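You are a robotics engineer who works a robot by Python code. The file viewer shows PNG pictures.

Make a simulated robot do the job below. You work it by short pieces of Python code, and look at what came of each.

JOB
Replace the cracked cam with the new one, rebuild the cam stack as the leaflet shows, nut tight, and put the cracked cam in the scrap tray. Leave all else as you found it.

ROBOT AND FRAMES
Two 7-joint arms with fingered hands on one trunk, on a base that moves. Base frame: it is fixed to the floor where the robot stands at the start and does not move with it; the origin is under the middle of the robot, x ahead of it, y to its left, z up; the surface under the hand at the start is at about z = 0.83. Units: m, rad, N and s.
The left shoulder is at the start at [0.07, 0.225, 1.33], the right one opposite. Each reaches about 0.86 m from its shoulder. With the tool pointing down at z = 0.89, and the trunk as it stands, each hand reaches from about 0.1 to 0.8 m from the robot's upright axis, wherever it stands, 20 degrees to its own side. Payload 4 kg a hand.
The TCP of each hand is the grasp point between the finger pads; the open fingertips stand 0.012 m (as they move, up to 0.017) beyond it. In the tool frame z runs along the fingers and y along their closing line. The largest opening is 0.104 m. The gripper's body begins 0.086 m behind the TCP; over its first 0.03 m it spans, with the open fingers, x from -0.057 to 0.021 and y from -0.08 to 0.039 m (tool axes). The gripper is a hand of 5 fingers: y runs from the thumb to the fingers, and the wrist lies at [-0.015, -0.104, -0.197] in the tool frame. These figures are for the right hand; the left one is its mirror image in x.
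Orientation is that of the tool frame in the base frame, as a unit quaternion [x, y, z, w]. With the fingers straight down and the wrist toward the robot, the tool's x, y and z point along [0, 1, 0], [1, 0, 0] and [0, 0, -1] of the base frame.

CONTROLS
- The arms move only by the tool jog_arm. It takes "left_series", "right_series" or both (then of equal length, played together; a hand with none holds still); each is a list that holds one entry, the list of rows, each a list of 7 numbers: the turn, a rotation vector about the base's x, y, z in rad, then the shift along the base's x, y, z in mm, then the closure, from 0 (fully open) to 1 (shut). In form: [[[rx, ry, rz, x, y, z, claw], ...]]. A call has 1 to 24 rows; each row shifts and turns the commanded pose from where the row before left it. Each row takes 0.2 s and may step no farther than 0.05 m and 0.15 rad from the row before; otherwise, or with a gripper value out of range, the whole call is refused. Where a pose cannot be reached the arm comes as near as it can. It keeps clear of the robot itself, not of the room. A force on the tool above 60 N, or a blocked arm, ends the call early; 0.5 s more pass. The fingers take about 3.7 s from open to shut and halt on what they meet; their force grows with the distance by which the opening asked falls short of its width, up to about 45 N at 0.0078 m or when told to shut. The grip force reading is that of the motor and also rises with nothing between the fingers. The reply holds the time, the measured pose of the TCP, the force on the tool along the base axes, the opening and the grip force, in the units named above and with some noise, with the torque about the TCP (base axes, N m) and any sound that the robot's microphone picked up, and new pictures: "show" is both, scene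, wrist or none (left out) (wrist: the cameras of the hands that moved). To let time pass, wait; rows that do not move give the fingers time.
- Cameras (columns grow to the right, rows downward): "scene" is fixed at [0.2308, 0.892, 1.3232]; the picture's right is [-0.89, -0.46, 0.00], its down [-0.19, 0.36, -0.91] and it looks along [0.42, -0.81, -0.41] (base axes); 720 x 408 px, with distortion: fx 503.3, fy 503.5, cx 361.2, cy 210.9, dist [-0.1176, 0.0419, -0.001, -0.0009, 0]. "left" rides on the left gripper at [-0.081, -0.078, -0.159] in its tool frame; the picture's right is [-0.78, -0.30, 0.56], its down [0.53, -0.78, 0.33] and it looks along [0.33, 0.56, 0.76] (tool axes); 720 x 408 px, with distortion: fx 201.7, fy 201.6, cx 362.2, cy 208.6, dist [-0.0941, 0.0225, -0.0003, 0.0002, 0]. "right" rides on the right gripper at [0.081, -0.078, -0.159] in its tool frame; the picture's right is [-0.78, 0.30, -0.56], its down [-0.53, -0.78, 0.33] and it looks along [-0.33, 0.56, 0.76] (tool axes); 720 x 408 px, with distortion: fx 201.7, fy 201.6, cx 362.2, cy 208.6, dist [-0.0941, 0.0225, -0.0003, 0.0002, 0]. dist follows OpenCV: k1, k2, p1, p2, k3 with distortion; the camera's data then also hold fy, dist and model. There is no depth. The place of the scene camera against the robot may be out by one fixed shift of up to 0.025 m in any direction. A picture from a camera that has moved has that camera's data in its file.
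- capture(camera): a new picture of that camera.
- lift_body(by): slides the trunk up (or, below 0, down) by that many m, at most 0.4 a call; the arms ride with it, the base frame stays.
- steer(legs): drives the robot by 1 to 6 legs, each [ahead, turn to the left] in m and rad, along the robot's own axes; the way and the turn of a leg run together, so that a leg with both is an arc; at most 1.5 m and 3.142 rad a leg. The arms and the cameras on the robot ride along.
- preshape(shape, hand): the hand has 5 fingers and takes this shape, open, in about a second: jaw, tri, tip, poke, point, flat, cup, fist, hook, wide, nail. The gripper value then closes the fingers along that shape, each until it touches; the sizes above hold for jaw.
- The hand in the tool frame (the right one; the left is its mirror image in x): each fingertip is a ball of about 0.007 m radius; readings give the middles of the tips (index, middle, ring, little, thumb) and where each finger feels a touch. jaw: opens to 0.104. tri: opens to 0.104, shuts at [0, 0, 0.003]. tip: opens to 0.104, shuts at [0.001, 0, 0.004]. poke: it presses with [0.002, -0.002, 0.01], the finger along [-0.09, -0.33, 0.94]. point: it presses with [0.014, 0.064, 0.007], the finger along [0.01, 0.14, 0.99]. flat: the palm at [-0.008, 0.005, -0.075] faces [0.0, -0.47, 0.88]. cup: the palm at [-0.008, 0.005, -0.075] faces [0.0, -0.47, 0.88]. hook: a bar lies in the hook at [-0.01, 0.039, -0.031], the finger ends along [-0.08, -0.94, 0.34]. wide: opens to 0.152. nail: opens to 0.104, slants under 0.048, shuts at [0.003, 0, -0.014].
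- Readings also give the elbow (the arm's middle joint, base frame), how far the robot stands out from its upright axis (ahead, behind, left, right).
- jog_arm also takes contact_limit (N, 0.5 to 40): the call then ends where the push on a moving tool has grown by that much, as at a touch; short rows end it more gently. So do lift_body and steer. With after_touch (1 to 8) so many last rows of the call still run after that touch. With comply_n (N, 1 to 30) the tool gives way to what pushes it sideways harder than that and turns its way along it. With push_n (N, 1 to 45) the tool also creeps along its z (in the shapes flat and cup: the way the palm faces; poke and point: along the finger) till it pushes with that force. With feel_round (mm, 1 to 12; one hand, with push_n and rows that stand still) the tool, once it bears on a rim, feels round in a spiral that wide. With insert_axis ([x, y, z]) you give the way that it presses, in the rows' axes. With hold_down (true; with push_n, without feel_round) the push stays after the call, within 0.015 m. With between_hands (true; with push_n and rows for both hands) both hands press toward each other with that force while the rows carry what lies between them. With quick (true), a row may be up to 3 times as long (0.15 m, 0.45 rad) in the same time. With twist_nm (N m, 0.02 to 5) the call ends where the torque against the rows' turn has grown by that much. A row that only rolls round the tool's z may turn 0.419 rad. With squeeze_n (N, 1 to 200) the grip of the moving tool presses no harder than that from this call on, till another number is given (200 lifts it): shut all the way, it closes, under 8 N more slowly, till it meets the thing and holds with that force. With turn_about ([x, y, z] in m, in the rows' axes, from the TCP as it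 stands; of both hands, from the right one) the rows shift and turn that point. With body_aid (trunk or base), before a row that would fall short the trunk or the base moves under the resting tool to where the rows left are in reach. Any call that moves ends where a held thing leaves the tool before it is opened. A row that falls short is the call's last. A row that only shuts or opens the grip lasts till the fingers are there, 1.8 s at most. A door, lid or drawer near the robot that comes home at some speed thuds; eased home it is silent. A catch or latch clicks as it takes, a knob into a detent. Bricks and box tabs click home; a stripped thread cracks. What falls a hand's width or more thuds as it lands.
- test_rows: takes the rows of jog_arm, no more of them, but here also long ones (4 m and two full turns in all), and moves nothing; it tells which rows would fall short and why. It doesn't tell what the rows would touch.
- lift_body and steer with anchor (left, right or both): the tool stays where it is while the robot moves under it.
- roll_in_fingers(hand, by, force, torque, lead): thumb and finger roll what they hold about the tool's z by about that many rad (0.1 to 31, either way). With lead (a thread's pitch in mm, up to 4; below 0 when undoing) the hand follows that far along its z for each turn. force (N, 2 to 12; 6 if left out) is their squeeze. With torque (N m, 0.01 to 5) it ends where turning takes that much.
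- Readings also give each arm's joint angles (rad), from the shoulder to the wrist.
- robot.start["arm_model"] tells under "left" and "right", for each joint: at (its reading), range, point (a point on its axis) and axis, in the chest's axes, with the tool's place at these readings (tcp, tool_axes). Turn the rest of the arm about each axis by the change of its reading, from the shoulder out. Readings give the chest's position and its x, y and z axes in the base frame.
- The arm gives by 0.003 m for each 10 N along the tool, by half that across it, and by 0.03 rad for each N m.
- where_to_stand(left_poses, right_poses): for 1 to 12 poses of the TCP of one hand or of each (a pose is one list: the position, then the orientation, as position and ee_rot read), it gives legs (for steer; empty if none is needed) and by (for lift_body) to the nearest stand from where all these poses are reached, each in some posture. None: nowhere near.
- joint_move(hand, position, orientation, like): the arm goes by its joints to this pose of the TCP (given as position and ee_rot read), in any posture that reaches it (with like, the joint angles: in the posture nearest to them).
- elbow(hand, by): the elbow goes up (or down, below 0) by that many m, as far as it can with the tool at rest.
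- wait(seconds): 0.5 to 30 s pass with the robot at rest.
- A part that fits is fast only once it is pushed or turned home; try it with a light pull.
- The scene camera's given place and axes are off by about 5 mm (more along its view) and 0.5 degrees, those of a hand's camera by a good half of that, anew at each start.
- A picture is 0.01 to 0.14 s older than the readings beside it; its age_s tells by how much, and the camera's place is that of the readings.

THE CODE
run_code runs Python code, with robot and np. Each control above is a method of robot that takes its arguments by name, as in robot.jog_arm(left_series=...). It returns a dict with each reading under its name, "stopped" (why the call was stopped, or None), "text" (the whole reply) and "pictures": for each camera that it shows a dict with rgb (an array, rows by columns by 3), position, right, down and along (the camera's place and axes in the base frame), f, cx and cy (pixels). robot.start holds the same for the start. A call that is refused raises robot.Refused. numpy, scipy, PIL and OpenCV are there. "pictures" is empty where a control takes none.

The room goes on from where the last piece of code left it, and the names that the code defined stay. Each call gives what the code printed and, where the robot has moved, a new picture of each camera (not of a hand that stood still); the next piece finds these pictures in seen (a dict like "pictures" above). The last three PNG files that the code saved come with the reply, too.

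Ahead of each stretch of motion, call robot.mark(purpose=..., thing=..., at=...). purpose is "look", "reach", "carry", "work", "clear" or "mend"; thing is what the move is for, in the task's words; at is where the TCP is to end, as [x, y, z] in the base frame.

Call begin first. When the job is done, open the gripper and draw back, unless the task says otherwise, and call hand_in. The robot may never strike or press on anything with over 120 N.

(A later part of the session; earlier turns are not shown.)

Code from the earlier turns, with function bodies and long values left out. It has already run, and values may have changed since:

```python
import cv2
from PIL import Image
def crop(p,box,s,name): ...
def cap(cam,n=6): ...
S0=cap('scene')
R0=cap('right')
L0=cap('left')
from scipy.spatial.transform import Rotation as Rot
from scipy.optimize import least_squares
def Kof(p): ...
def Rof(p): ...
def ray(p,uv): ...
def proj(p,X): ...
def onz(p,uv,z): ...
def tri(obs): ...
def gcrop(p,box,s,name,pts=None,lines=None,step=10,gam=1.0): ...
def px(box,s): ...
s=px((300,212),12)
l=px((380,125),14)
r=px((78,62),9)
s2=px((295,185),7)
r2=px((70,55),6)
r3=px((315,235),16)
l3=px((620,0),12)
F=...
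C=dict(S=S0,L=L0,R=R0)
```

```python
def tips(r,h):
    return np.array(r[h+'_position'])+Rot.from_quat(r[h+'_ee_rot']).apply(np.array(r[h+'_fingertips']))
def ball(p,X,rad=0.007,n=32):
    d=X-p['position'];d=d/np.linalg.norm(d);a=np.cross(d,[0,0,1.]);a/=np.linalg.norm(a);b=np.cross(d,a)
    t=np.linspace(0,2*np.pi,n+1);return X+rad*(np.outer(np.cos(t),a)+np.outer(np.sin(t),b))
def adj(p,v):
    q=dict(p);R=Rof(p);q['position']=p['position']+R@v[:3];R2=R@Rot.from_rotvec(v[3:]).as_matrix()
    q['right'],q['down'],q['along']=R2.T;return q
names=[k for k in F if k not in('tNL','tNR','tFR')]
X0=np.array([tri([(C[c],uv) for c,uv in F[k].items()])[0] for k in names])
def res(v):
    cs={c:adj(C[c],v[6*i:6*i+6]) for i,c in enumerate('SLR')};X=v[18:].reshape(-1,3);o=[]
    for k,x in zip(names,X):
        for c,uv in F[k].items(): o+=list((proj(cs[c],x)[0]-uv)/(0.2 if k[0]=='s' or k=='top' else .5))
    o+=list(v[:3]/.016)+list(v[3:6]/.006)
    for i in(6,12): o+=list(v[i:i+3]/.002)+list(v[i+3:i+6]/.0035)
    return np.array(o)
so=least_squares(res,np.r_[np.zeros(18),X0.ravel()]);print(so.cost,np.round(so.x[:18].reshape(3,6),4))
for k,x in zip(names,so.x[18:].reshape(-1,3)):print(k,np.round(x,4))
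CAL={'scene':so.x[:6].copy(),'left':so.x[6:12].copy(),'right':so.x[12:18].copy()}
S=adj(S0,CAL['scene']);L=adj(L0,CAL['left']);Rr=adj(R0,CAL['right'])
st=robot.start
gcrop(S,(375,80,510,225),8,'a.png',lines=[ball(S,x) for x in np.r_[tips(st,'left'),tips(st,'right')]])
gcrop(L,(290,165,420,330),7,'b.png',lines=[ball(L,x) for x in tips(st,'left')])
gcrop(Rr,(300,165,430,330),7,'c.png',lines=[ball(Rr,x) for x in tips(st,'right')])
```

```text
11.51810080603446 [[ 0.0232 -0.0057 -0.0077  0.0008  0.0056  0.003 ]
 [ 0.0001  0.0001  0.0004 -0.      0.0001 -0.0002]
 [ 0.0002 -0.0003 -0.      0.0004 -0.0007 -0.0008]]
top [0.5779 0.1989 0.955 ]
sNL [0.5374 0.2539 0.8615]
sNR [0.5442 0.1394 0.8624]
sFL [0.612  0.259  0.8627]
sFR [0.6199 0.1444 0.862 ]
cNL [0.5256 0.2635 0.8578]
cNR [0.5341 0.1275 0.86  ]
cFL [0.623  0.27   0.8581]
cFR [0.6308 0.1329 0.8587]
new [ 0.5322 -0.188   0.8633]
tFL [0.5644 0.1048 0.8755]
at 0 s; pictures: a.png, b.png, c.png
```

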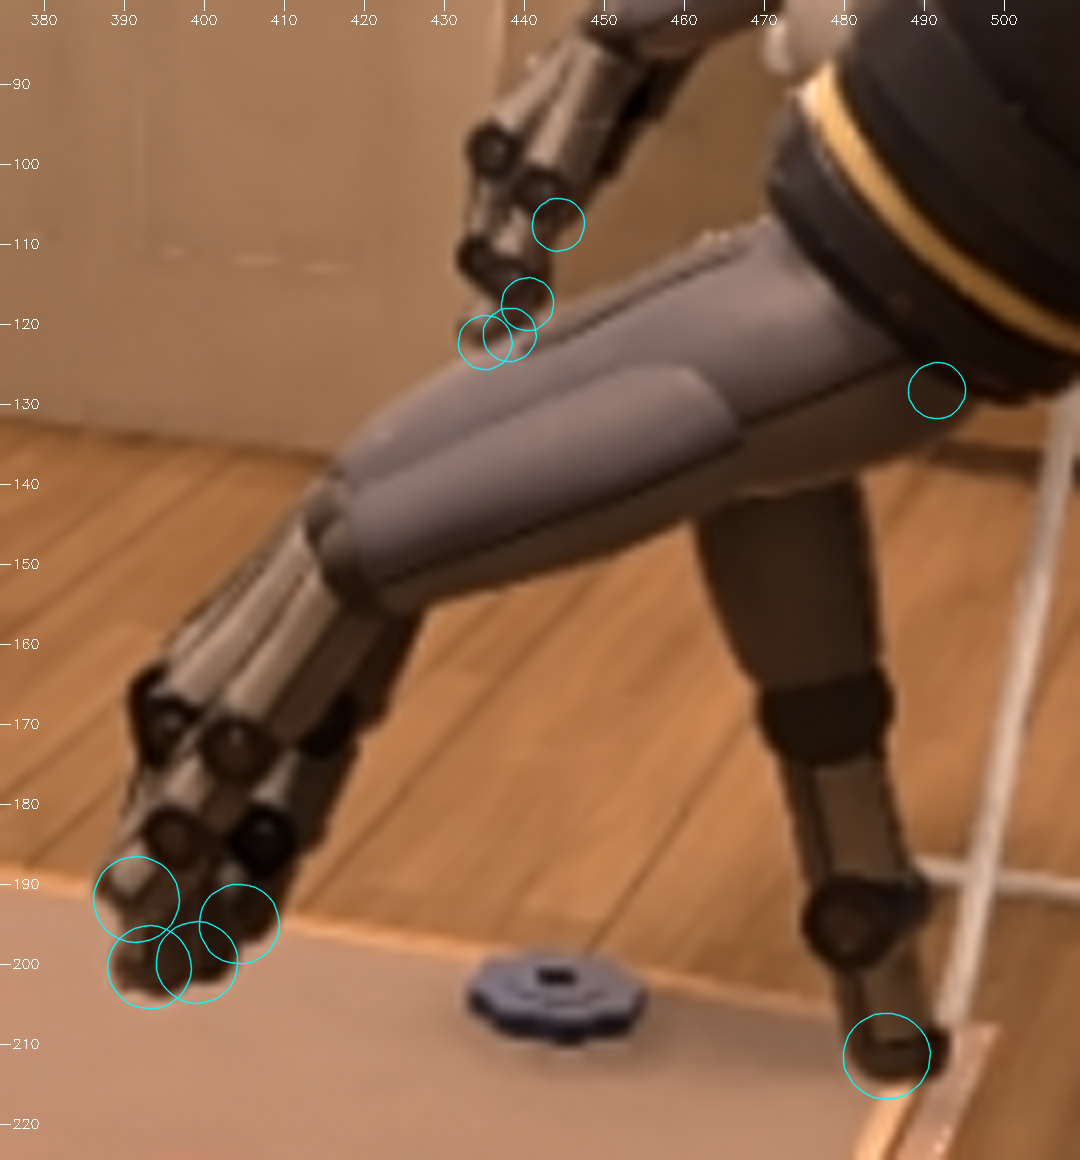

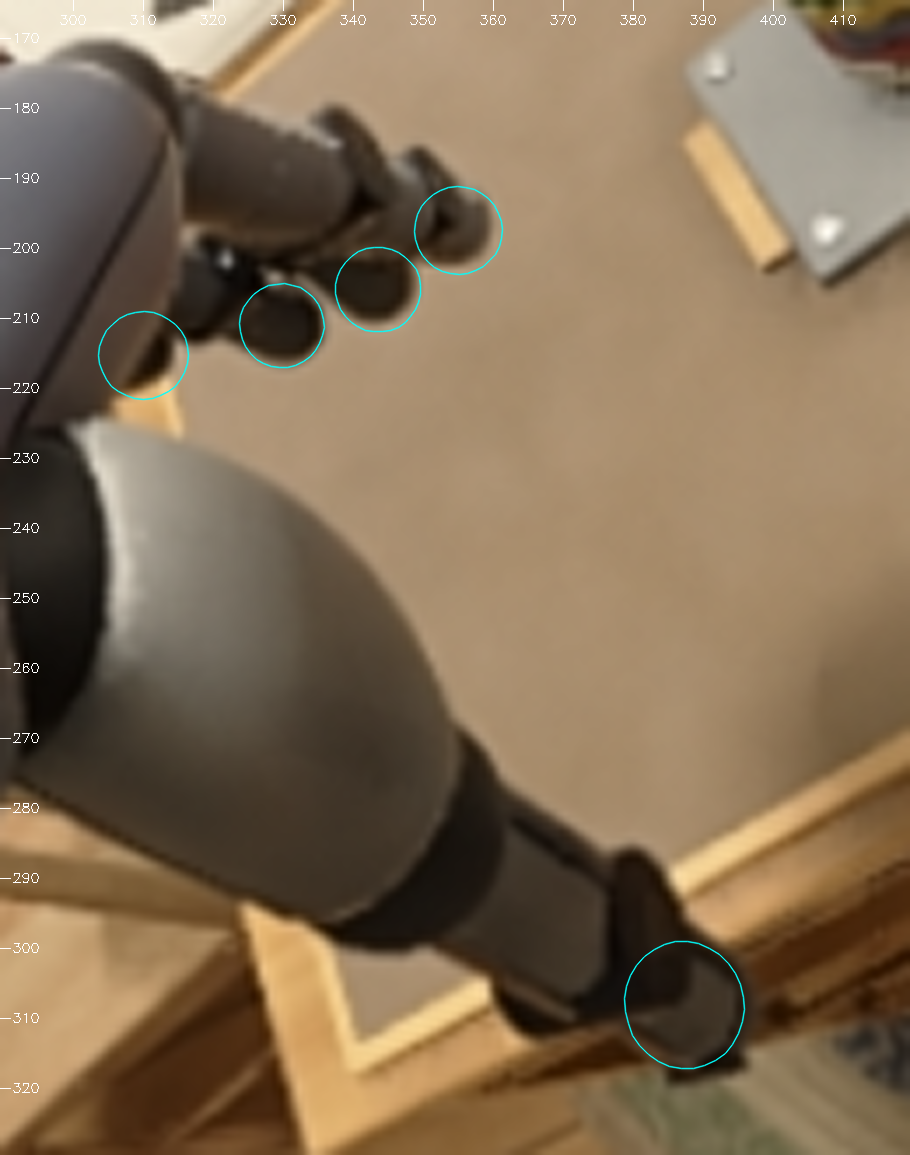

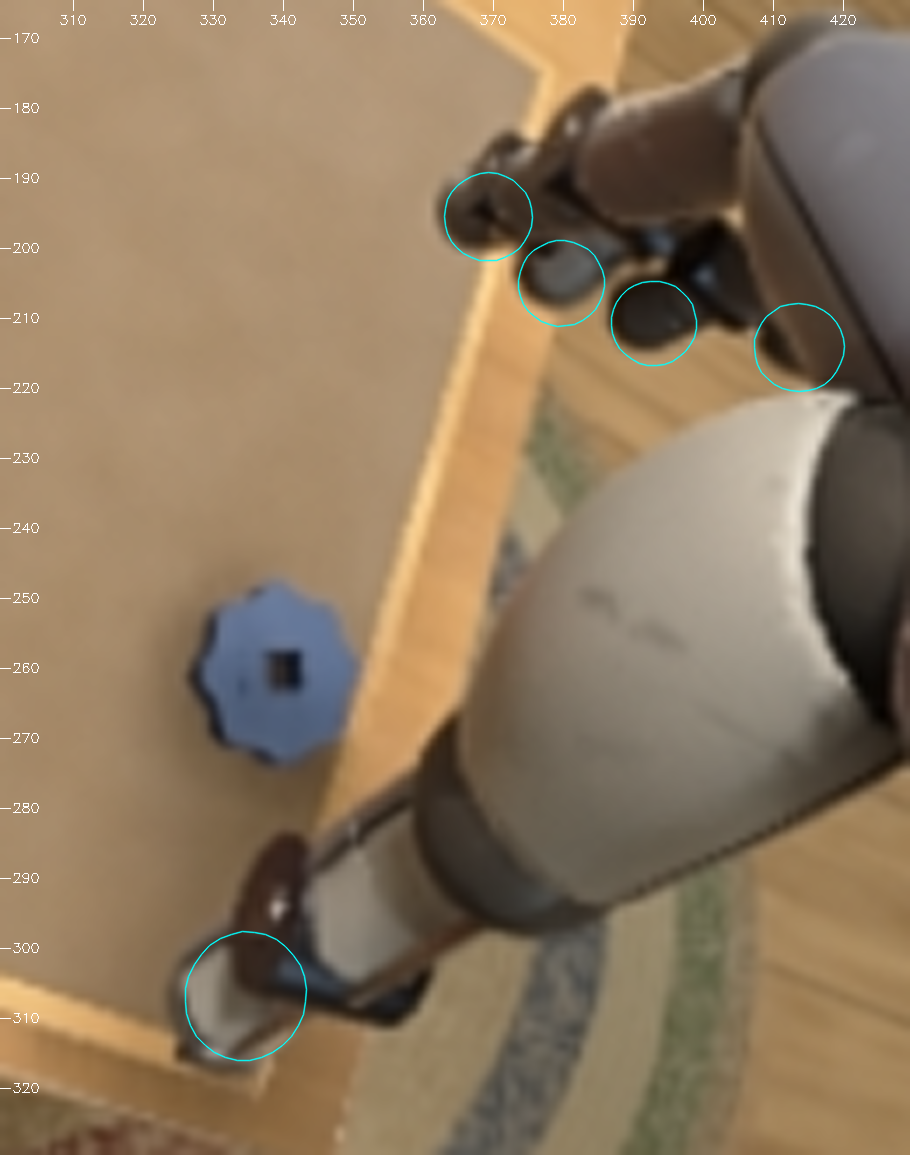

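```python
AX=np.array([0.5781,0.1990])
def circ(c,rad,z,n=48):
    t=np.linspace(0,2*np.pi,n+1);return np.c_[c[0]+rad*np.cos(t),c[1]+rad*np.sin(t),np.full(n+1,z)]
def zfront(p,v,rad,c=AX):
    d=p['position'][:2]-c;d=d/np.linalg.norm(d);zs=np.linspace(.82,1.0,1801)
    q=proj(p,np.c_[np.tile(c+rad*d,(len(zs),1)),zs]);return zs[np.argmin(abs(q[:,1]-v))]
for nm,b,rad in [('nut top',220,.015),('nut bot',292,.015),('sp top',310,.017),('sp bot',378,.017),('g top',415,.025),('g bot',470,.025),('y top',487,.025),('y bot',545,.025),('b top',560,.025),('b bot',612,.025),('r top',628,.025),('r bot',685,.025),('w top',700,.025),('w bot',755,.025),('collar bot',810,.02)]:
    print(nm,zfront(S,s(615,b)[1],rad))
dist=(np.r_[AX,.95]-S['position'])@S['along'];print('nut d',(727-506)/12/503.3*dist,'sp',(742-492)/12/503.3*(dist+.004),'g',(802-433)/12/503.3*(dist+.009))
ls=[circ(AX,.015,.954),circ(AX,.017,.942),circ(AX,.025,.930)]
gcrop(S,(325,212,380,285),16,'a.png',lines=ls)
gcrop(Rr,(110,62,200,145),14,'b.png',lines=ls)
# top-down map
def ortho(p,c,z,half,res):
    n=int(2*half/res);g=(np.arange(n)-(n-1)/2)*res
    Y,X=np.meshgrid(c[1]-g,c[0]-g);q=proj(p,np.c_[X.ravel(),Y.ravel(),np.full(n*n,z)]).astype(np.float32).reshape(n,n,2)
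    return cv2.remap(p['rgb'],q[...,0],q[...,1],cv2.INTER_CUBIC)
Image.fromarray(ortho(S,(0.6,0.2),0.85,0.5,0.001)).save('c.png')
```

```text
nut top 0.9553
nut bot 0.944
sp top 0.9420999999999999
sp bot 0.9313
g top 0.9296
g bot 0.9207
y top 0.9179999999999999
y bot 0.9086
b top 0.9061
b bot 0.8975
r top 0.8949
r bot 0.8854
w top 0.8829
w bot 0.8735999999999999
collar bot 0.8612
nut d 0.03174308411687618 sp 0.036074040074626126 g 0.053550766957022794
at 0 s; pictures: a.png, b.png, c.png
```

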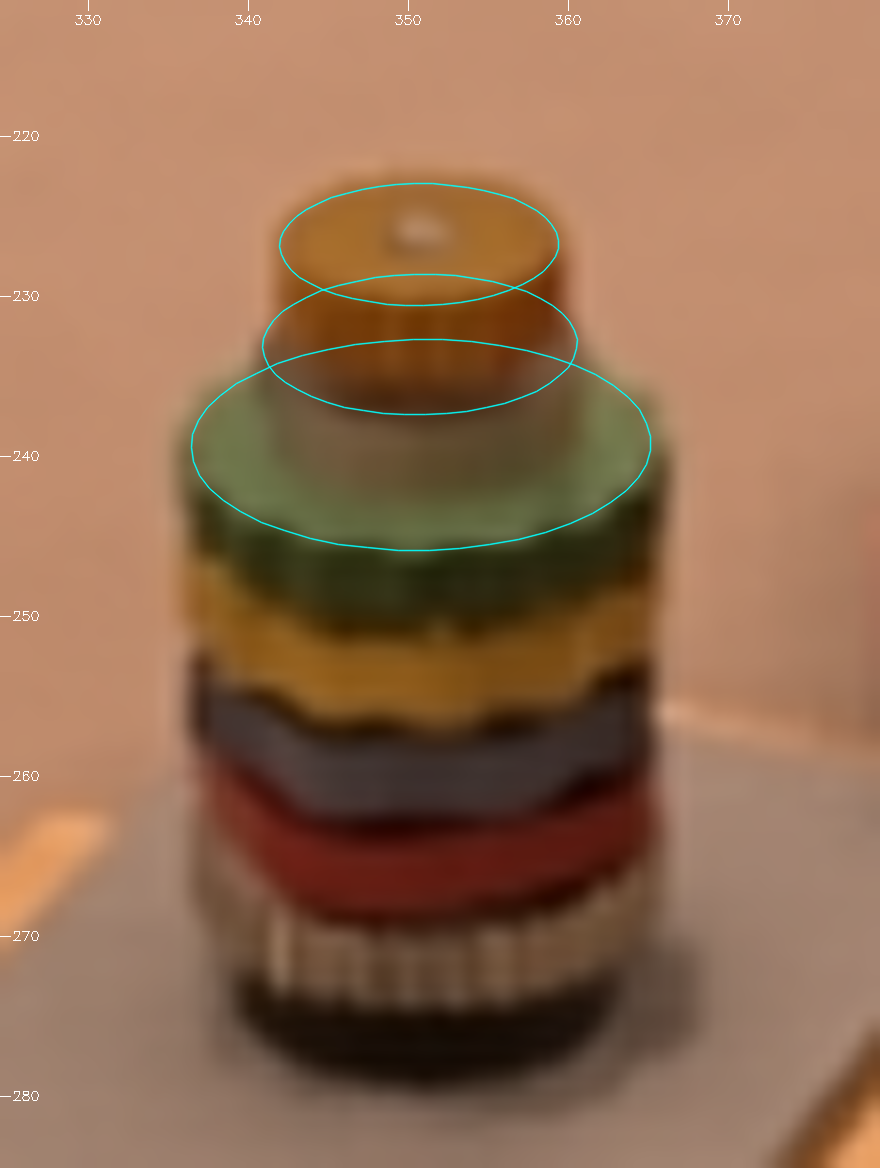

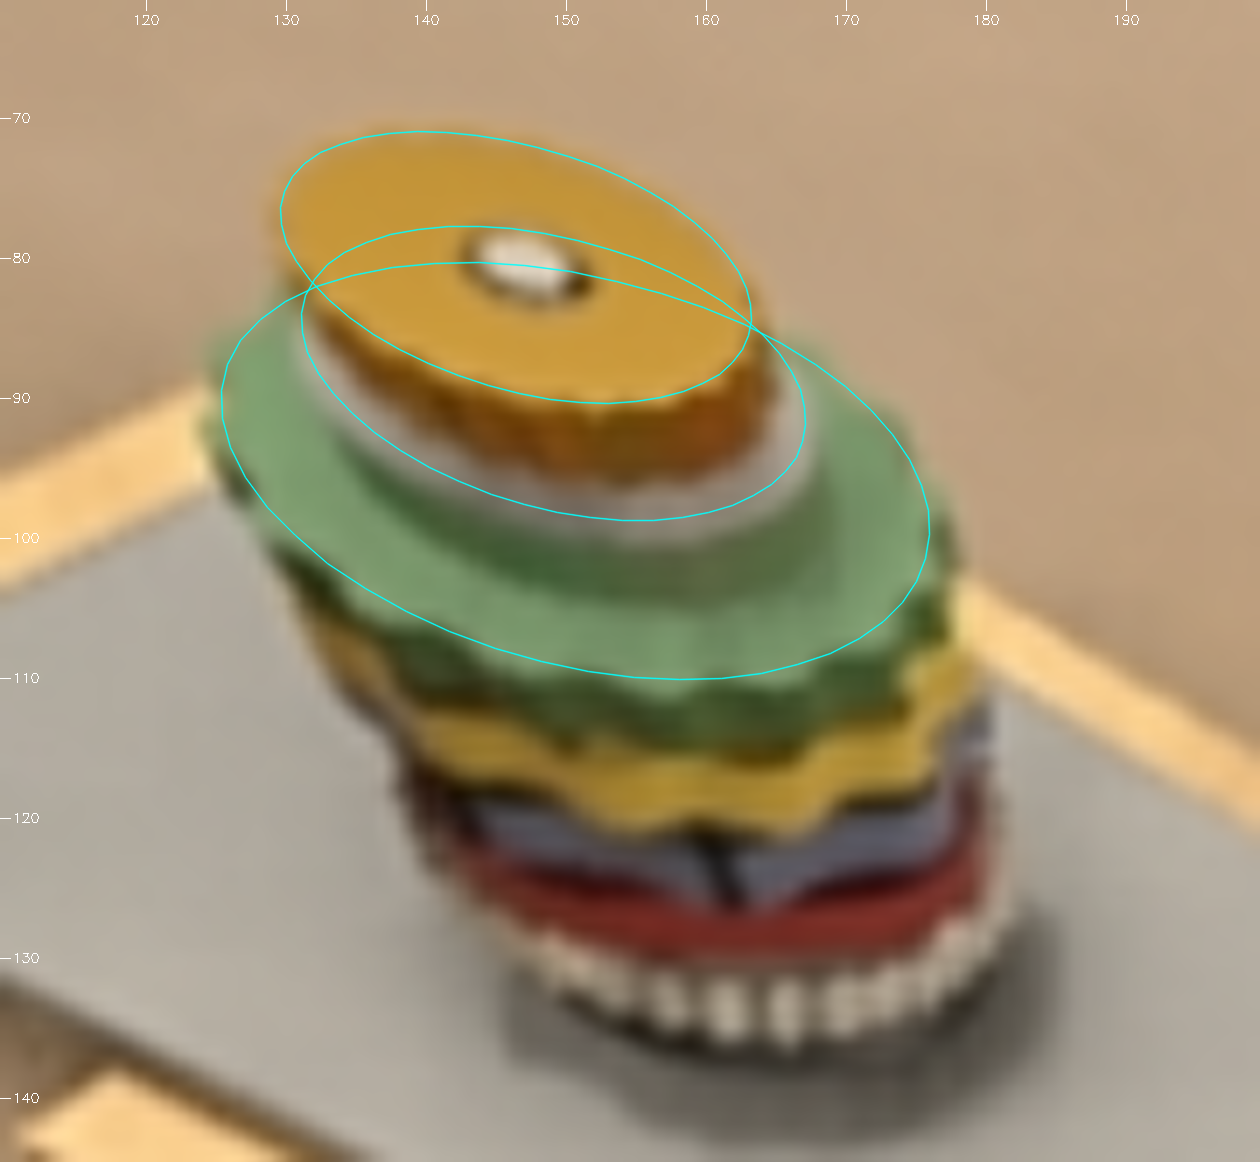

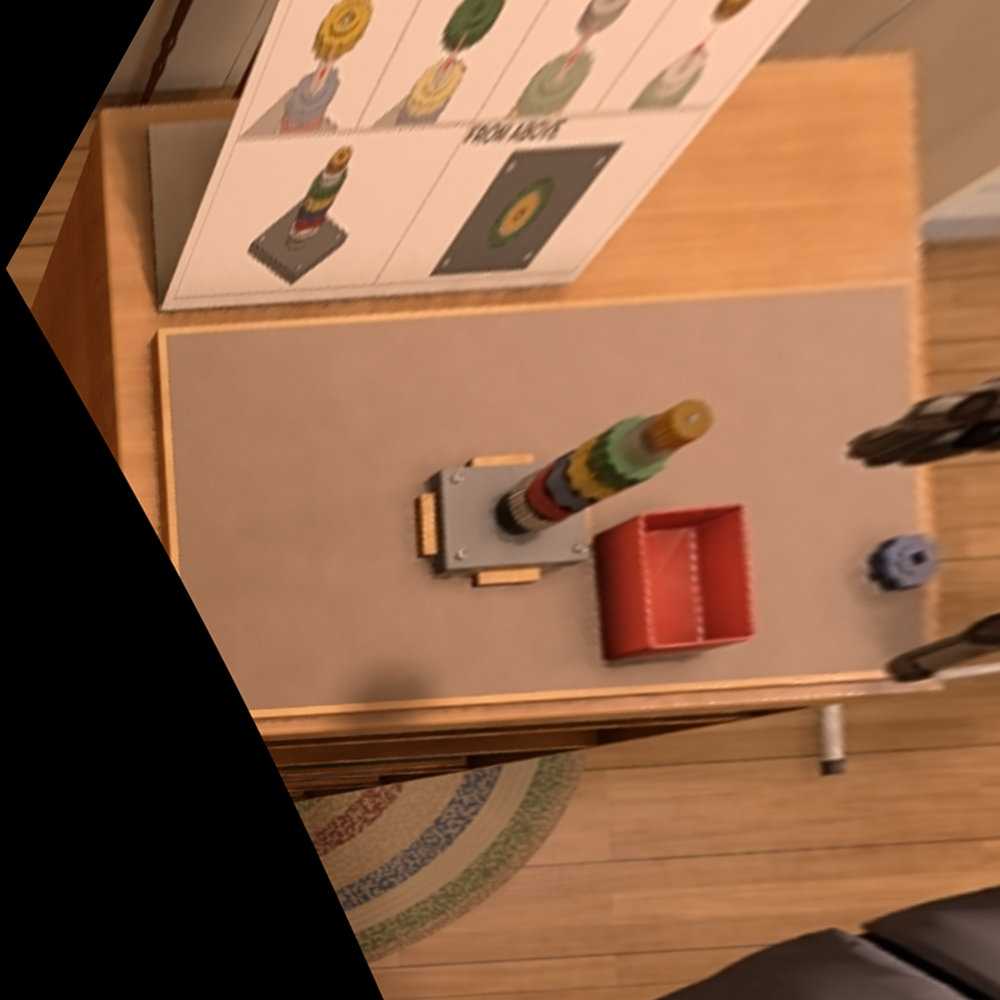

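```python
a=ortho(Rr,AX,.930,.04,.00015);b=ortho(L,AX,.930,.04,.00015)
c=ortho(Rr,(.5322,-.188),.8633,.04,.00015);d=ortho(L,(.5322,-.188),.8633,.04,.00015)
Image.fromarray(np.vstack([np.hstack([a,b]),np.hstack([c,d])])).save('a.png')
# leaflet rectified
def und(p,uv):
    o,d=ray(p,uv);c=d@Rof(p);return c[:2]/c[2]
sa=px((0,100),5)
def leaf(p,cs,name):
    H=cv2.getPerspectiveTransform(np.float32([[0,0],[1680,0],[1680,1188],[0,1188]]),np.float32([und(p,c) for c in cs]))
    U,V=np.meshgrid(np.arange(1680),np.arange(1188));q=np.c_[U.ravel(),V.ravel(),np.ones(U.size)]@H.T;q/=q[:,2:]
    q=proj(p,p['position']+q@Rof(p).T).astype(np.float32).reshape(1188,1680,2)
    Image.fromarray(cv2.remap(p['rgb'],q[...,0],q[...,1],cv2.INTER_CUBIC)).save(name)
leaf(S,[sa(40,382),sa(995,57),sa(1340,682),sa(585,1255)],'b.png')
```

```text
at 0 s; pictures: a.png, b.png
```

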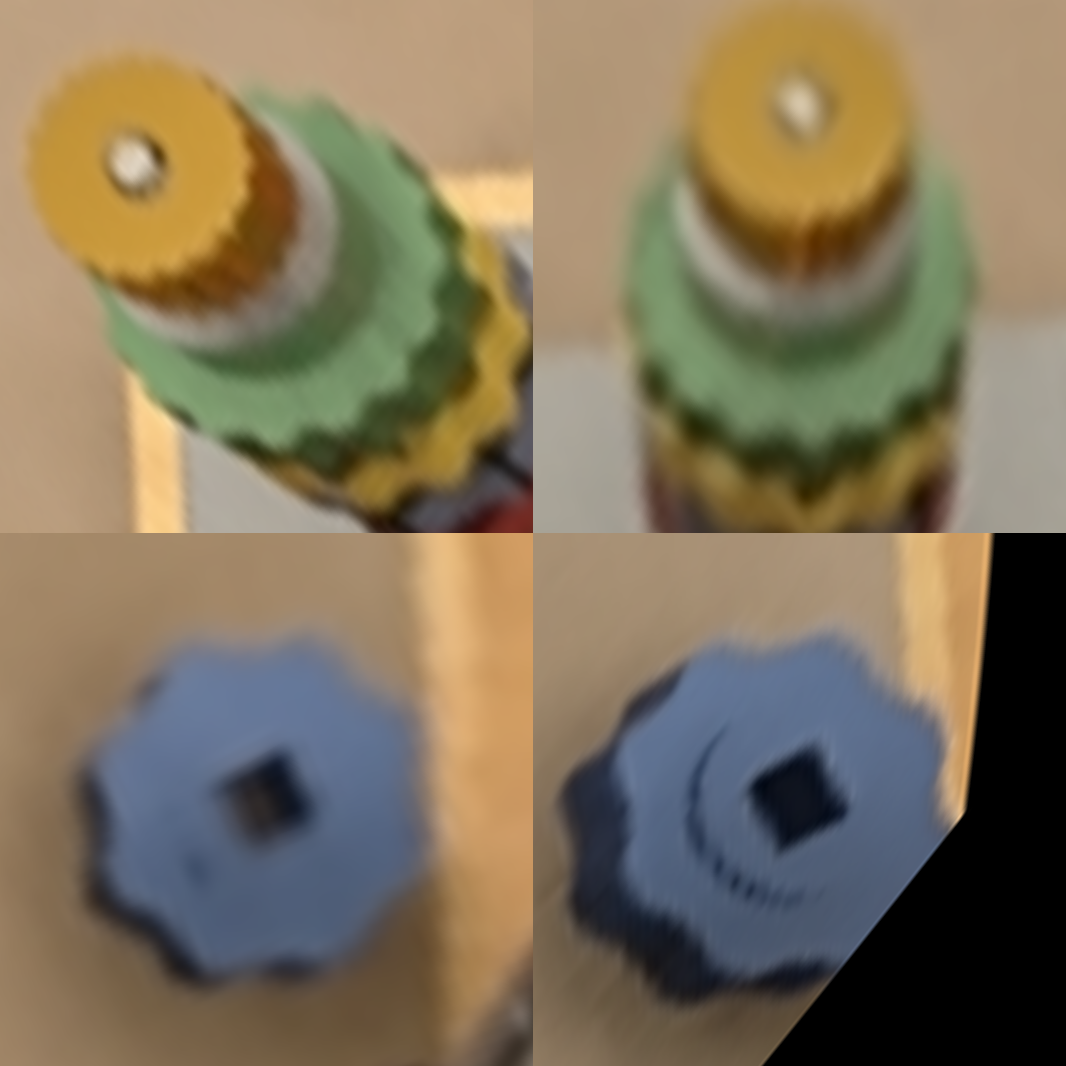

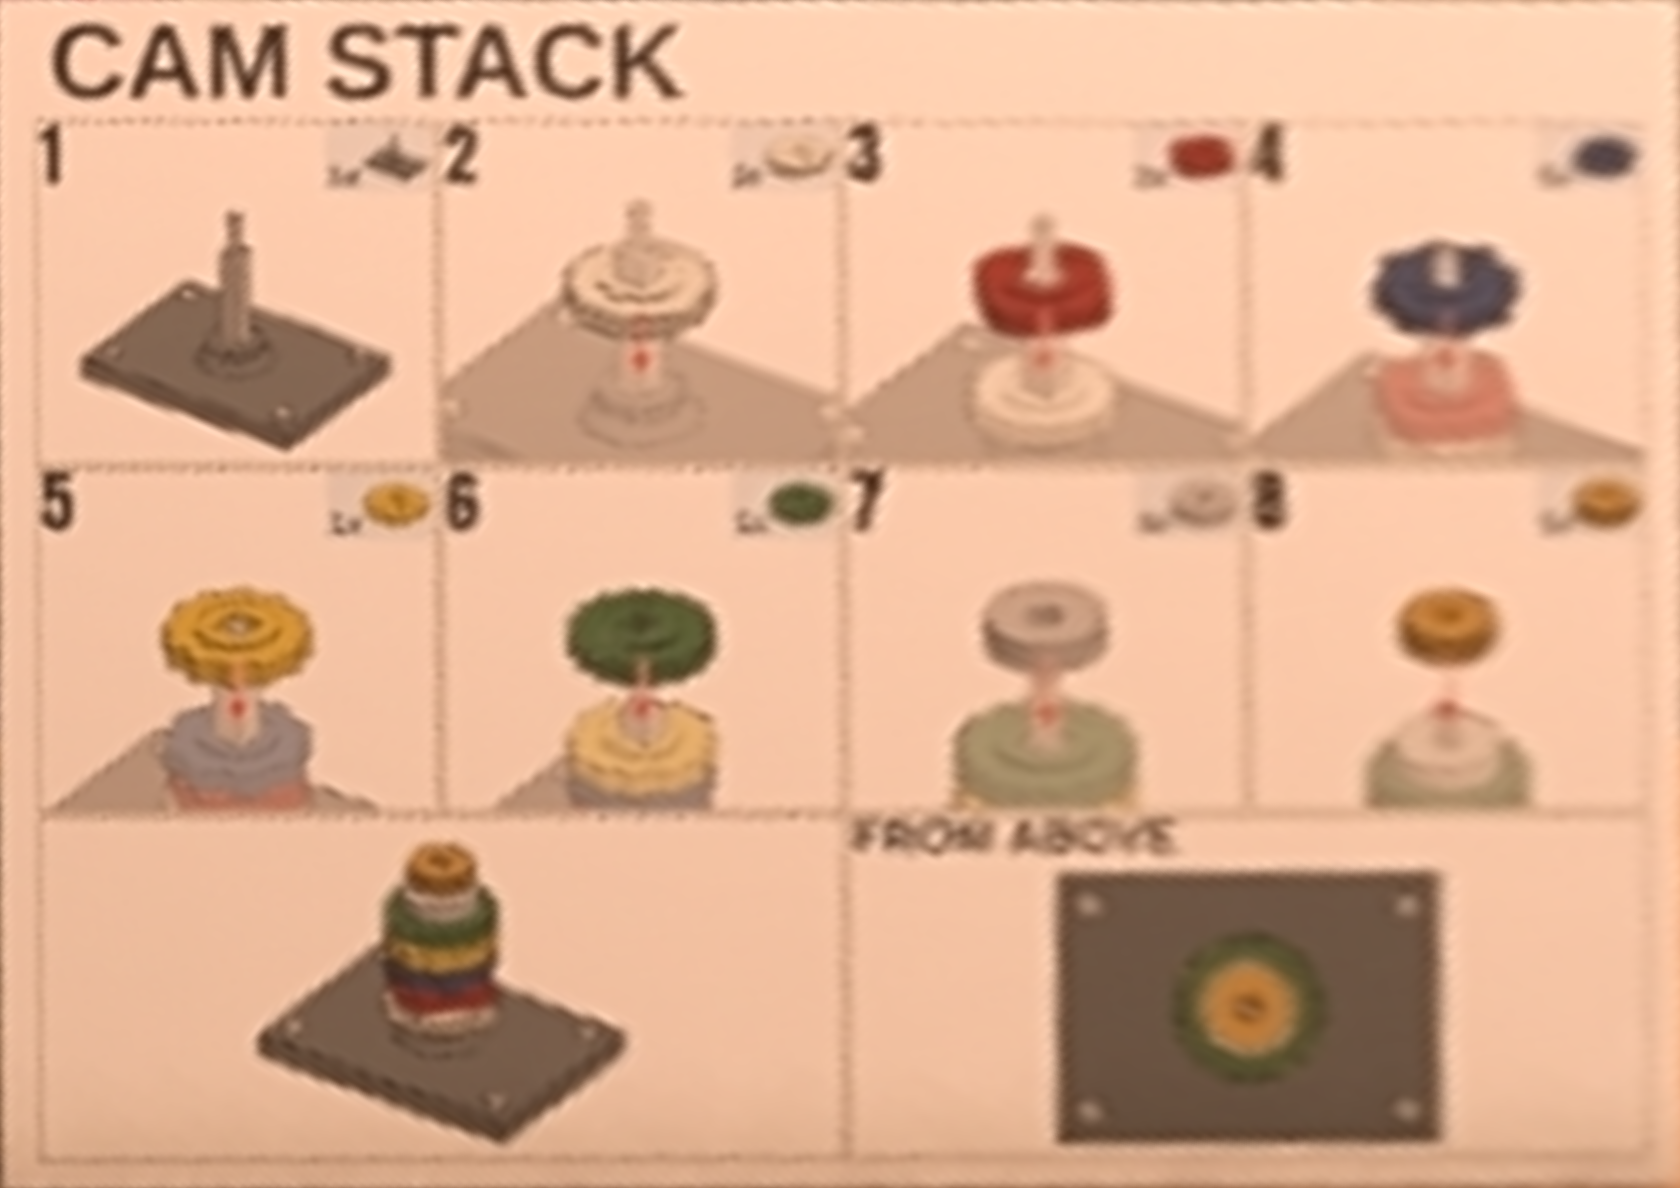

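```python
R_DOWN=Rot.from_matrix(np.array([[0,1,0],[1,0,0],[0,0,-1.]]).T)
def Ryaw(deg): return Rot.from_euler('z',deg,degrees=True)*R_DOWN
ST=dict(robot.start)
CMD={h:dict(p=np.array(ST[h+'_position']),R=Rot.from_quat(ST[h+'_ee_rot']),c=0.) for h in('left','right')}
def upd(r):
    for k,v in r.items():
        if k!='pictures': ST[k]=v
    return r
def eul(h): return (Rot.from_quat(ST[h+'_ee_rot'])*R_DOWN.inv()).as_euler('zyx',degrees=True)
def show(h,r=None):
    r=r or ST
    print('t',r['clock'],h,'p',r[h+'_position'],'ypr',np.round(eul(h),2),'F',r[h+'_force'],'T',r[h+'_ft_torque'],'w',r[h+'_width'],'g',r[h+'_grip_force'],'stop',r['stopped'])
    print('   tips',r[h+'_fingertips'],{k:v for k,v in r.items() if k not in robot.start and (h in k or ('left' not in k and 'right' not in k))})
def sync(h):
    CMD[h]['p']=np.array(ST[h+'_position']);CMD[h]['R']=Rot.from_quat(ST[h+'_ee_rot'])
def claw(w): return float(np.clip(1-w/0.104,0,1))
def path(pts,rad):
    pts=[np.array(p,float) for p in pts];out=[pts[0]]
    if np.isscalar(rad): rad=[rad]*(len(pts)-2)
    for i in range(1,len(pts)-1):
        a,b,c=pts[i-1],pts[i],pts[i+1];la=np.linalg.norm(a-b);lc=np.linalg.norm(c-b)
        ra=min(rad[i-1],la*(1 if i==1 else .5));rc=min(rad[i-1],lc*(1 if i==len(pts)-2 else .5))
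        A=b+(a-b)/max(la,1e-9)*ra;Cc=b+(c-b)/max(lc,1e-9)*rc
        for t in np.linspace(0,1,15): out.append((1-t)**2*A+2*t*(1-t)*b+t*t*Cc)
    out.append(pts[-1]);return np.array(out)
def plan(h,pts,R=None,c=None,n=None,v=0.12,rad=0.03,hold=0,rspan=(0,1),cspan=(0,1),ease=True):
    c0=CMD[h];P=path([c0['p']]+list(pts),rad);sl=np.r_[0,np.cumsum(np.linalg.norm(np.diff(P,axis=0),axis=1))]
    R=c0['R'] if R is None else R;c=c0['c'] if c is None else c
    rv=(R*c0['R'].inv()).as_rotvec()
    if n is None: n=int(np.clip(np.ceil(max(sl[-1]/v/.2+1,np.linalg.norm(rv)/.07,abs(c-c0['c'])/.054)),2,24-hold))
    t=np.linspace(0,1,n+1);u=(1-np.cos(np.pi*t))/2 if ease else t
    Q=np.c_[[np.interp(u*sl[-1],sl,P[:,k]) for k in range(3)]].T
    ur=np.clip((u-rspan[0])/(rspan[1]-rspan[0]),0,1);uc=np.clip((t-cspan[0])/(cspan[1]-cspan[0]),0,1)
    rows=[[*map(float,rv*(ur[i+1]-ur[i])),*map(float,(Q[i+1]-Q[i])*1000),float(c0['c']+(c-c0['c'])*uc[i+1])] for i in range(n)]
    rows+=[[0,0,0,0,0,0,float(c)]]*hold
    return rows,dict(p=Q[-1],R=R,c=c)
def go(h,pts,R=None,c=None,kw=None,quiet=False,**k):
    rows,end=plan(h,pts,R,c,**k)
    r=upd(robot.jog_arm(**{h+'_series':[rows]},**(kw or {})))
    CMD[h]=end
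    if r['stopped'] or (kw and ('push_n' in kw or 'comply_n' in kw)): sync(h)
    if not quiet: show(h,r)
    return r
def mark(purpose,thing,at): robot.mark(purpose=purpose,thing=thing,at=[float(x) for x in at])
YAW=3.7
mark('reach','nut',[*AX,0.953])
r=upd(robot.preshape(shape='tip',hand='left'));show('left',r)
r=go('left',[[*AX,1.03],[*AX,0.978]],Ryaw(YAW),claw(0.048),rad=0.08,hold=2)
print(r['text'])
```

```text
t 0.9 left p [0.3924, 0.2814, 1.0681] ypr [ 0.  0. -0.] F [-0.1, 0.0, 0.3] T [0.01, 0.0, -0.01] w 0.1033 g 0.1 stop None
   tips [[-0.0008, 0.0585, 0.0024], [0.0094, -0.0026, -0.0432], [0.0245, -0.0079, -0.0499], [0.0363, -0.0097, -0.0541], [0.0007, -0.0589, 0.0028]] {}
t 3.6 left p [0.5778, 0.1996, 0.9768] ypr [3.4  0.08 0.08] F [-0.5, -0.3, 0.6] T [0.02, -0.03, 0.01] w 0.0451 g 0.0 stop None
   tips [[-0.0007, 0.0295, 0.0039], [0.0084, -0.0042, -0.0475], [0.0255, -0.0075, -0.0551], [0.0364, -0.0077, -0.0625], [0.0009, -0.0311, 0.0037]] {'left_mean force': [-0.27, 0.39, -0.11], "left joints allow a turn about the tool's z of": [3.491, -1.571]}
clock: 3.6
left_position: [0.5778, 0.1996, 0.9768]
left_ee_rot: [0.686, 0.728, 0.0, -0.001]
left_force: [-0.5, -0.3, 0.6]
left_mean force: [-0.27, 0.39, -0.11]
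left_ft_torque: [0.02, -0.03, 0.01]
left_width: 0.0451
left_grip_force: 0.0
left_shape: tip
left_fingertips: [[-0.0007, 0.0295, 0.0039], [0.0084, -0.0042, -0.0475], [0.0255, -0.0075, -0.0551], [0.0364, -0.0077, -0.0625], [0.0009, -0.0311, 0.0037]]
left_joint angles: [0.415, 0.342, -0.372, 1.792, 0.19, -1.468, 0.475]
left_elbow: [0.2161, 0.329, 1.049]
right_position: [0.4789, -0.1084, 1.0774]
right_ee_rot: [0.707, 0.707, 0.0, 0.0]
right_force: [0.0, -0.7, -0.7]
right_mean force: [-0.07, 0.2, 0.22]
right_ft_torque: [0.0, 0.02, 0.0]
right_width: 0.1039
right_grip_force: 0.0
right_shape: jaw
right_fingertips: [[0.0059, 0.0591, 0.003], [-0.0113, 0.0582, 0.0046], [-0.0276, 0.059, -0.0001], [-0.0427, 0.0565, -0.019], [0.0002, -0.0589, 0.0024]]
right_joint angles: [0.414, 0.098, -0.429, 2.206, -0.01, -1.955, 0.435]
right_elbow: [0.2205, -0.2484, 1.0354]
left joints allow a turn about the tool's z of: [3.491, -1.571]
trunk travel left (down, up): [-0.825, 0.115]
robot x, y, heading: [0.0022, -0.0066, 0.0]
stands out: [0.63, 0.27, 0.4, 0.316]
chest position: [0.0006, 0.0011, 1.3301]
chest axes: [[1.0, 0.0, -0.0002], [0.0, 1.0, 0.0], [0.0002, 0.0, 1.0]]
at 4 s; pictures: scene, left
```

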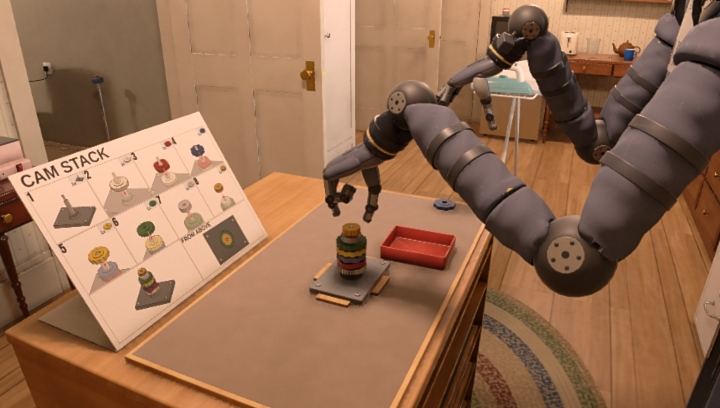

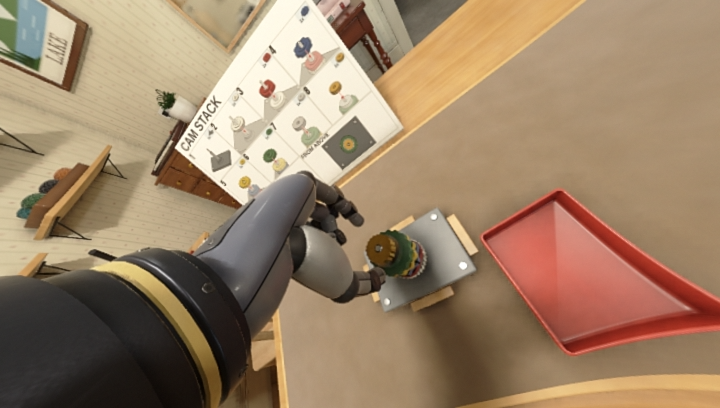

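```python
def look(cam,n=5):
    p=cap(cam,n);q=adj(p,CAL[cam]);q['raw']=p;return q
L1=look('left');S1=look('scene');R1=look('right');ST1=dict(ST)
PT=dict(zip(names,so.x[18:].reshape(-1,3)))
pts=np.array([PT[k] for k in names if k!='new'])
ls=[circ(AX,.016,.954)]
gcrop(L1,(340,198,490,322),9,'a.png',pts=pts,lines=ls+[ball(L1,x) for x in tips(ST,'left')[[0,4]]])
gcrop(S1,(315,180,390,255),14,'b.png',pts=pts,lines=ls+[ball(S1,x) for x in tips(ST,'left')[[0,4]]])
gcrop(R1,(60,20,230,180),7,'c.png',pts=pts,lines=ls+[ball(R1,x) for x in tips(ST,'left')[[0,4]]])
```

```text
at 4 s; pictures: a.png, b.png, c.png
```

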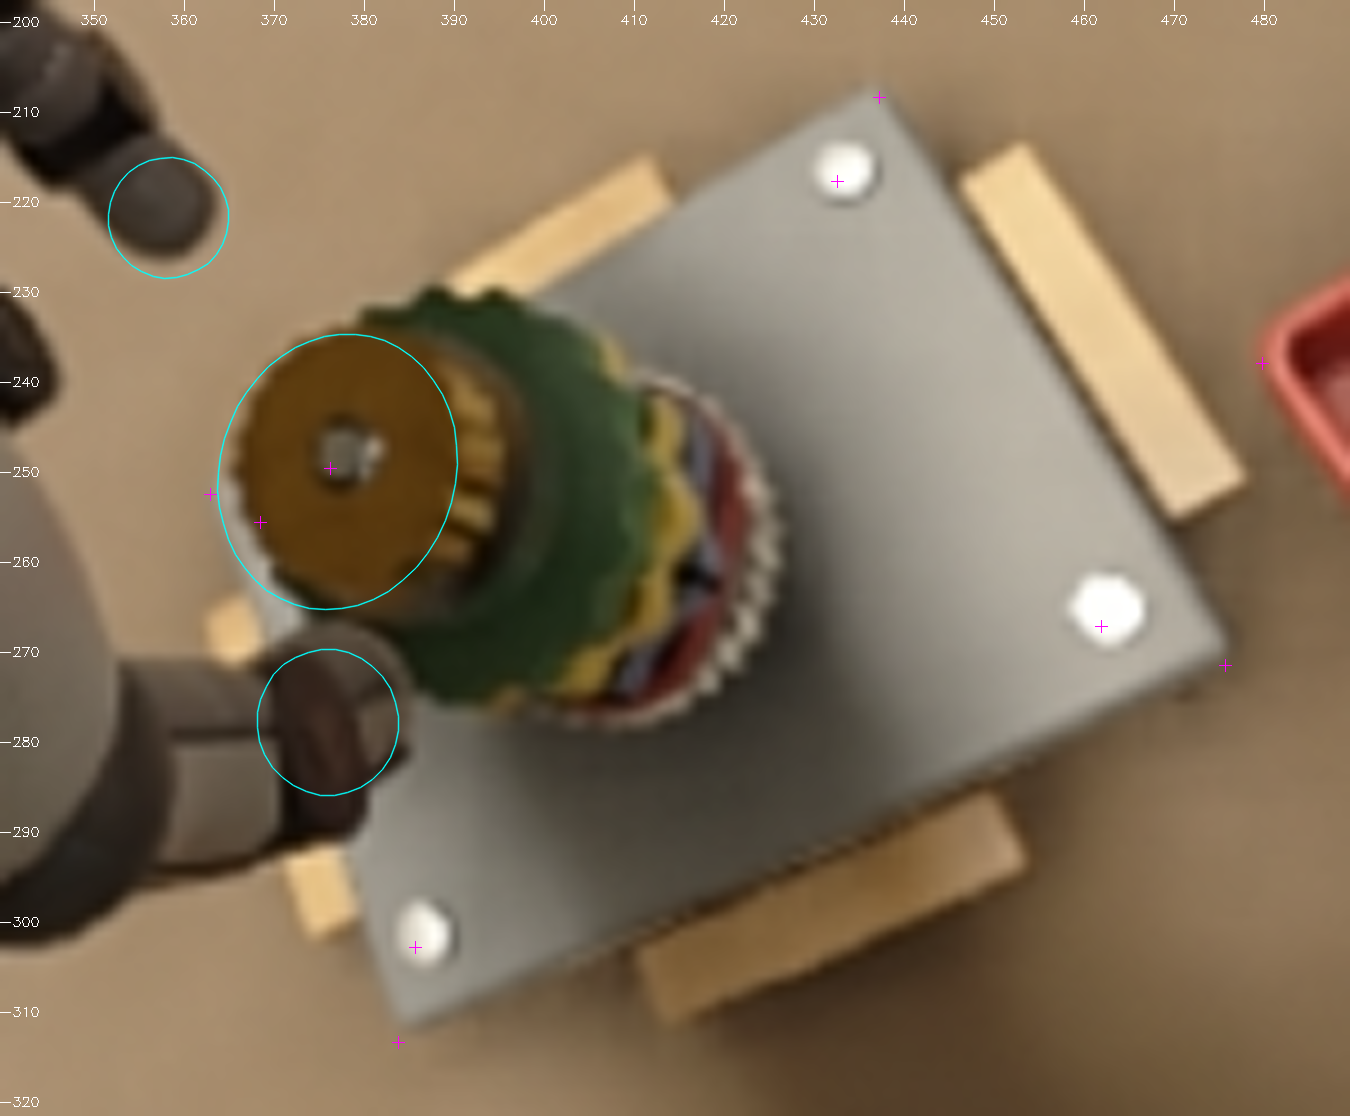

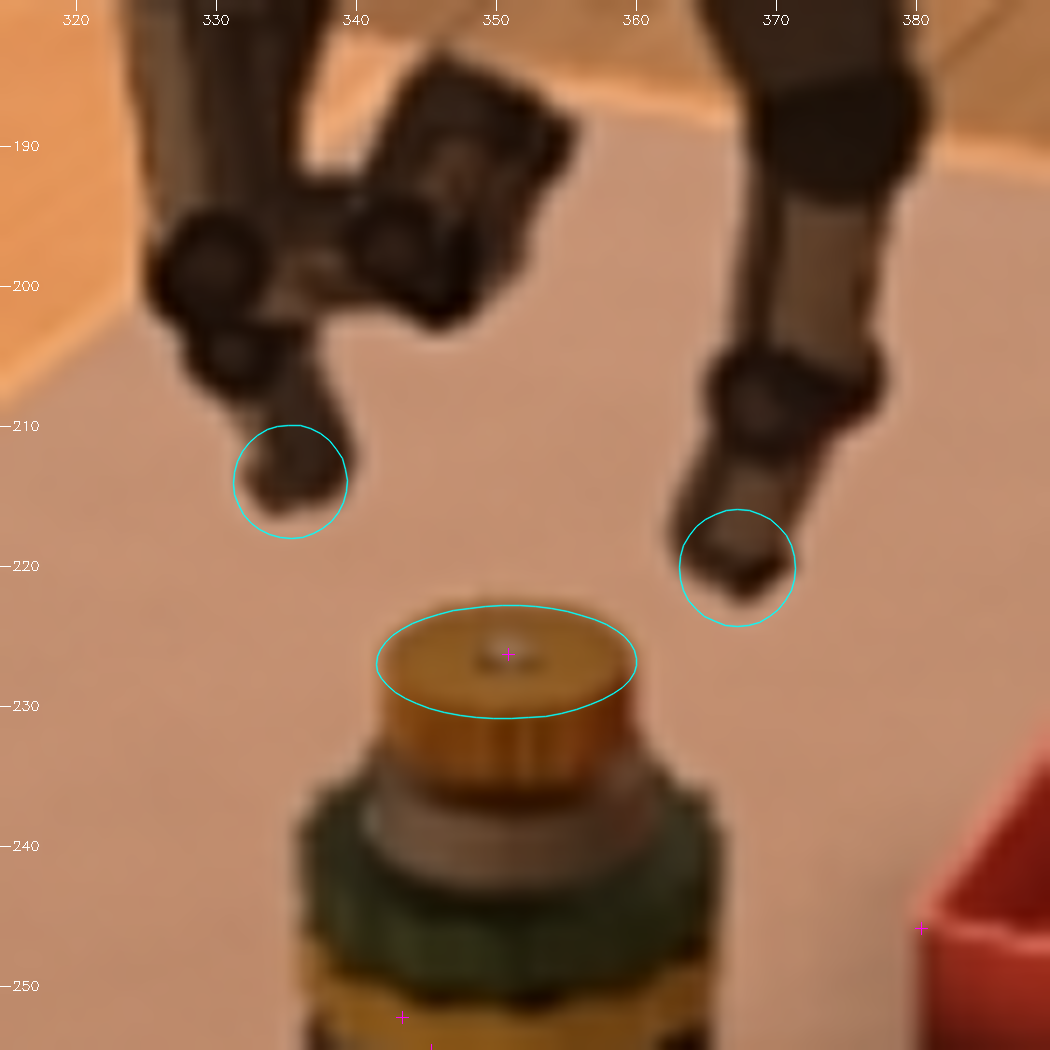

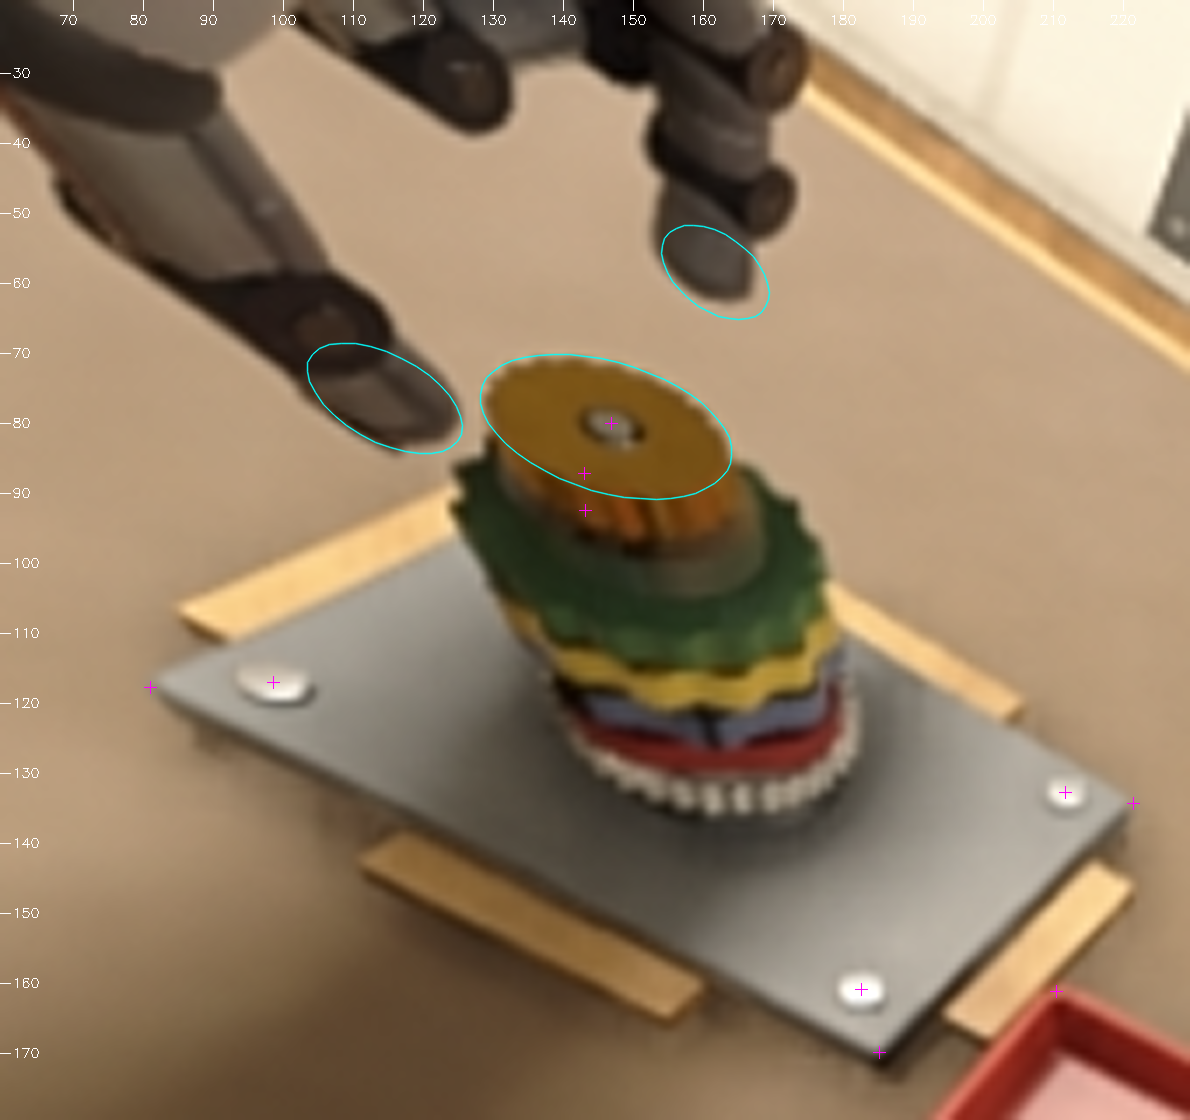

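```python
l1=px((340,198),9)
VIEWS={'S':('scene',S0),'L':('left',L0),'R':('right',R0),'L1':('left',L1['raw'])}
for k,uv in dict(top=l1(341,452),sNL=l1(423,934),sNR=l1(1107,609),sFR=l1(843,170),cNL=l1(402,1024),cNR=l1(1228,648),cFR=l1(880,83)).items(): F[k]['L1']=uv
TIPOBS=[]
def BA(verbose=True):
    global PT,CAL
    nm=[k for k in F if k[0]!='t' or k=='top']
    X0=np.array([tri([(adj(VIEWS[c][1],CAL[VIEWS[c][0]]),uv) for c,uv in F[k].items()])[0] for k in nm])
    ci={'scene':0,'left':6,'right':12}
    def res(v):
        cs={c:adj(p,v[ci[t]:ci[t]+6]) for c,(t,p) in VIEWS.items()};X=v[18:].reshape(-1,3);o=[]
        for k,x in zip(nm,X):
            for c,uv in F[k].items(): o+=list((proj(cs[c],x)[0]-uv)/(0.2 if k[0]=='s' or k=='top' else .5))
        D=dict(zip(nm,X));sc=np.array([D[k] for k in('sNL','sNR','sFL','sFR')])
        o+=list((sc[:,2]-sc[:,2].mean())/.0002)+list((sc.mean(0)[:2]-D['top'][:2])/.0003)+list((sc[0]+sc[3]-sc[1]-sc[2])/.0003)
        for t,p,x,uv,sg in TIPOBS: o+=list((proj(adj(p,v[ci[t]:ci[t]+6]),x)[0]-uv)/sg)
        o+=list(v[:3]/.016)+list(v[3:6]/.006)
        for i in(6,12): o+=list(v[i:i+3]/np.array([.002,.002,.003]))+list(v[i+3:i+6]/.0035)
        return np.array(o)
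    so=least_squares(res,np.r_[CAL['scene'],CAL['left'],CAL['right'],X0.ravel()])
    cov=np.linalg.inv(so.jac.T@so.jac);sd=np.sqrt(np.diag(cov))
    CAL={t:so.x[i:i+6].copy() for t,i in ci.items()};PT=dict(zip(nm,so.x[18:].reshape(-1,3)))
    if verbose:
        print(so.cost,len(so.fun),len(so.x));print(np.round(so.x[:18].reshape(3,6),4));print(np.round(sd[:18].reshape(3,6),4))
        for k,x,e in zip(nm,so.x[18:].reshape(-1,3),sd[18:].reshape(-1,3)):print(k,np.round(x,4),np.round(e,4))
BA()
A=lambda p,t:adj(p.get('raw',p),CAL[t])
s1=px((315,180),14);r1=px((60,20),7)
print(tri([(A(L1,'left'),l1(163,205)),(A(S1,'scene'),s1(297,465)),(A(R1,'right'),r1(708,259))]),tips(ST1,'left')[0])
```

```text
14.591044969173447 93 48
[[ 0.0191 -0.0046 -0.0157 -0.0025  0.0066  0.0009]
 [-0.0011  0.0009  0.0021 -0.0011  0.0024  0.002 ]
 [ 0.0016  0.0004  0.0014 -0.0004 -0.0018 -0.0006]]
[[0.0034 0.0037 0.0041 0.0038 0.0034 0.0031]
 [0.0016 0.0015 0.002  0.0019 0.0017 0.0017]
 [0.0016 0.0016 0.002  0.0026 0.0023 0.0024]]
top [0.5809 0.2004 0.9502] [0.0016 0.0016 0.002 ]
sNL [0.5395 0.2559 0.8562] [0.0017 0.0016 0.0021]
sNR [0.5466 0.14   0.8563] [0.0017 0.0016 0.0021]
sFL [0.6155 0.2608 0.8563] [0.0017 0.0016 0.0021]
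sFR [0.6227 0.1449 0.8563] [0.0017 0.0016 0.0021]
cNL [0.5279 0.2659 0.8522] [0.0017 0.0017 0.0022]
cNR [0.5363 0.1282 0.854 ] [0.0017 0.0016 0.0023]
cFL [0.6264 0.2721 0.852 ] [0.002  0.0019 0.0025]
cFR [0.6347 0.1336 0.8522] [0.0021 0.0017 0.003 ]
new [ 0.5345 -0.1924  0.8564] [0.0022 0.0026 0.0032]
(array([0.60962938, 0.20253286, 0.97116896]), [array([ 0.23, -0.1 ]), array([-0.18, -0.15]), array([-0.36,  0.08])]) [0.60728383 0.20065754 0.97285854]
at 4 s; pictures: none, as the robot has not moved
```

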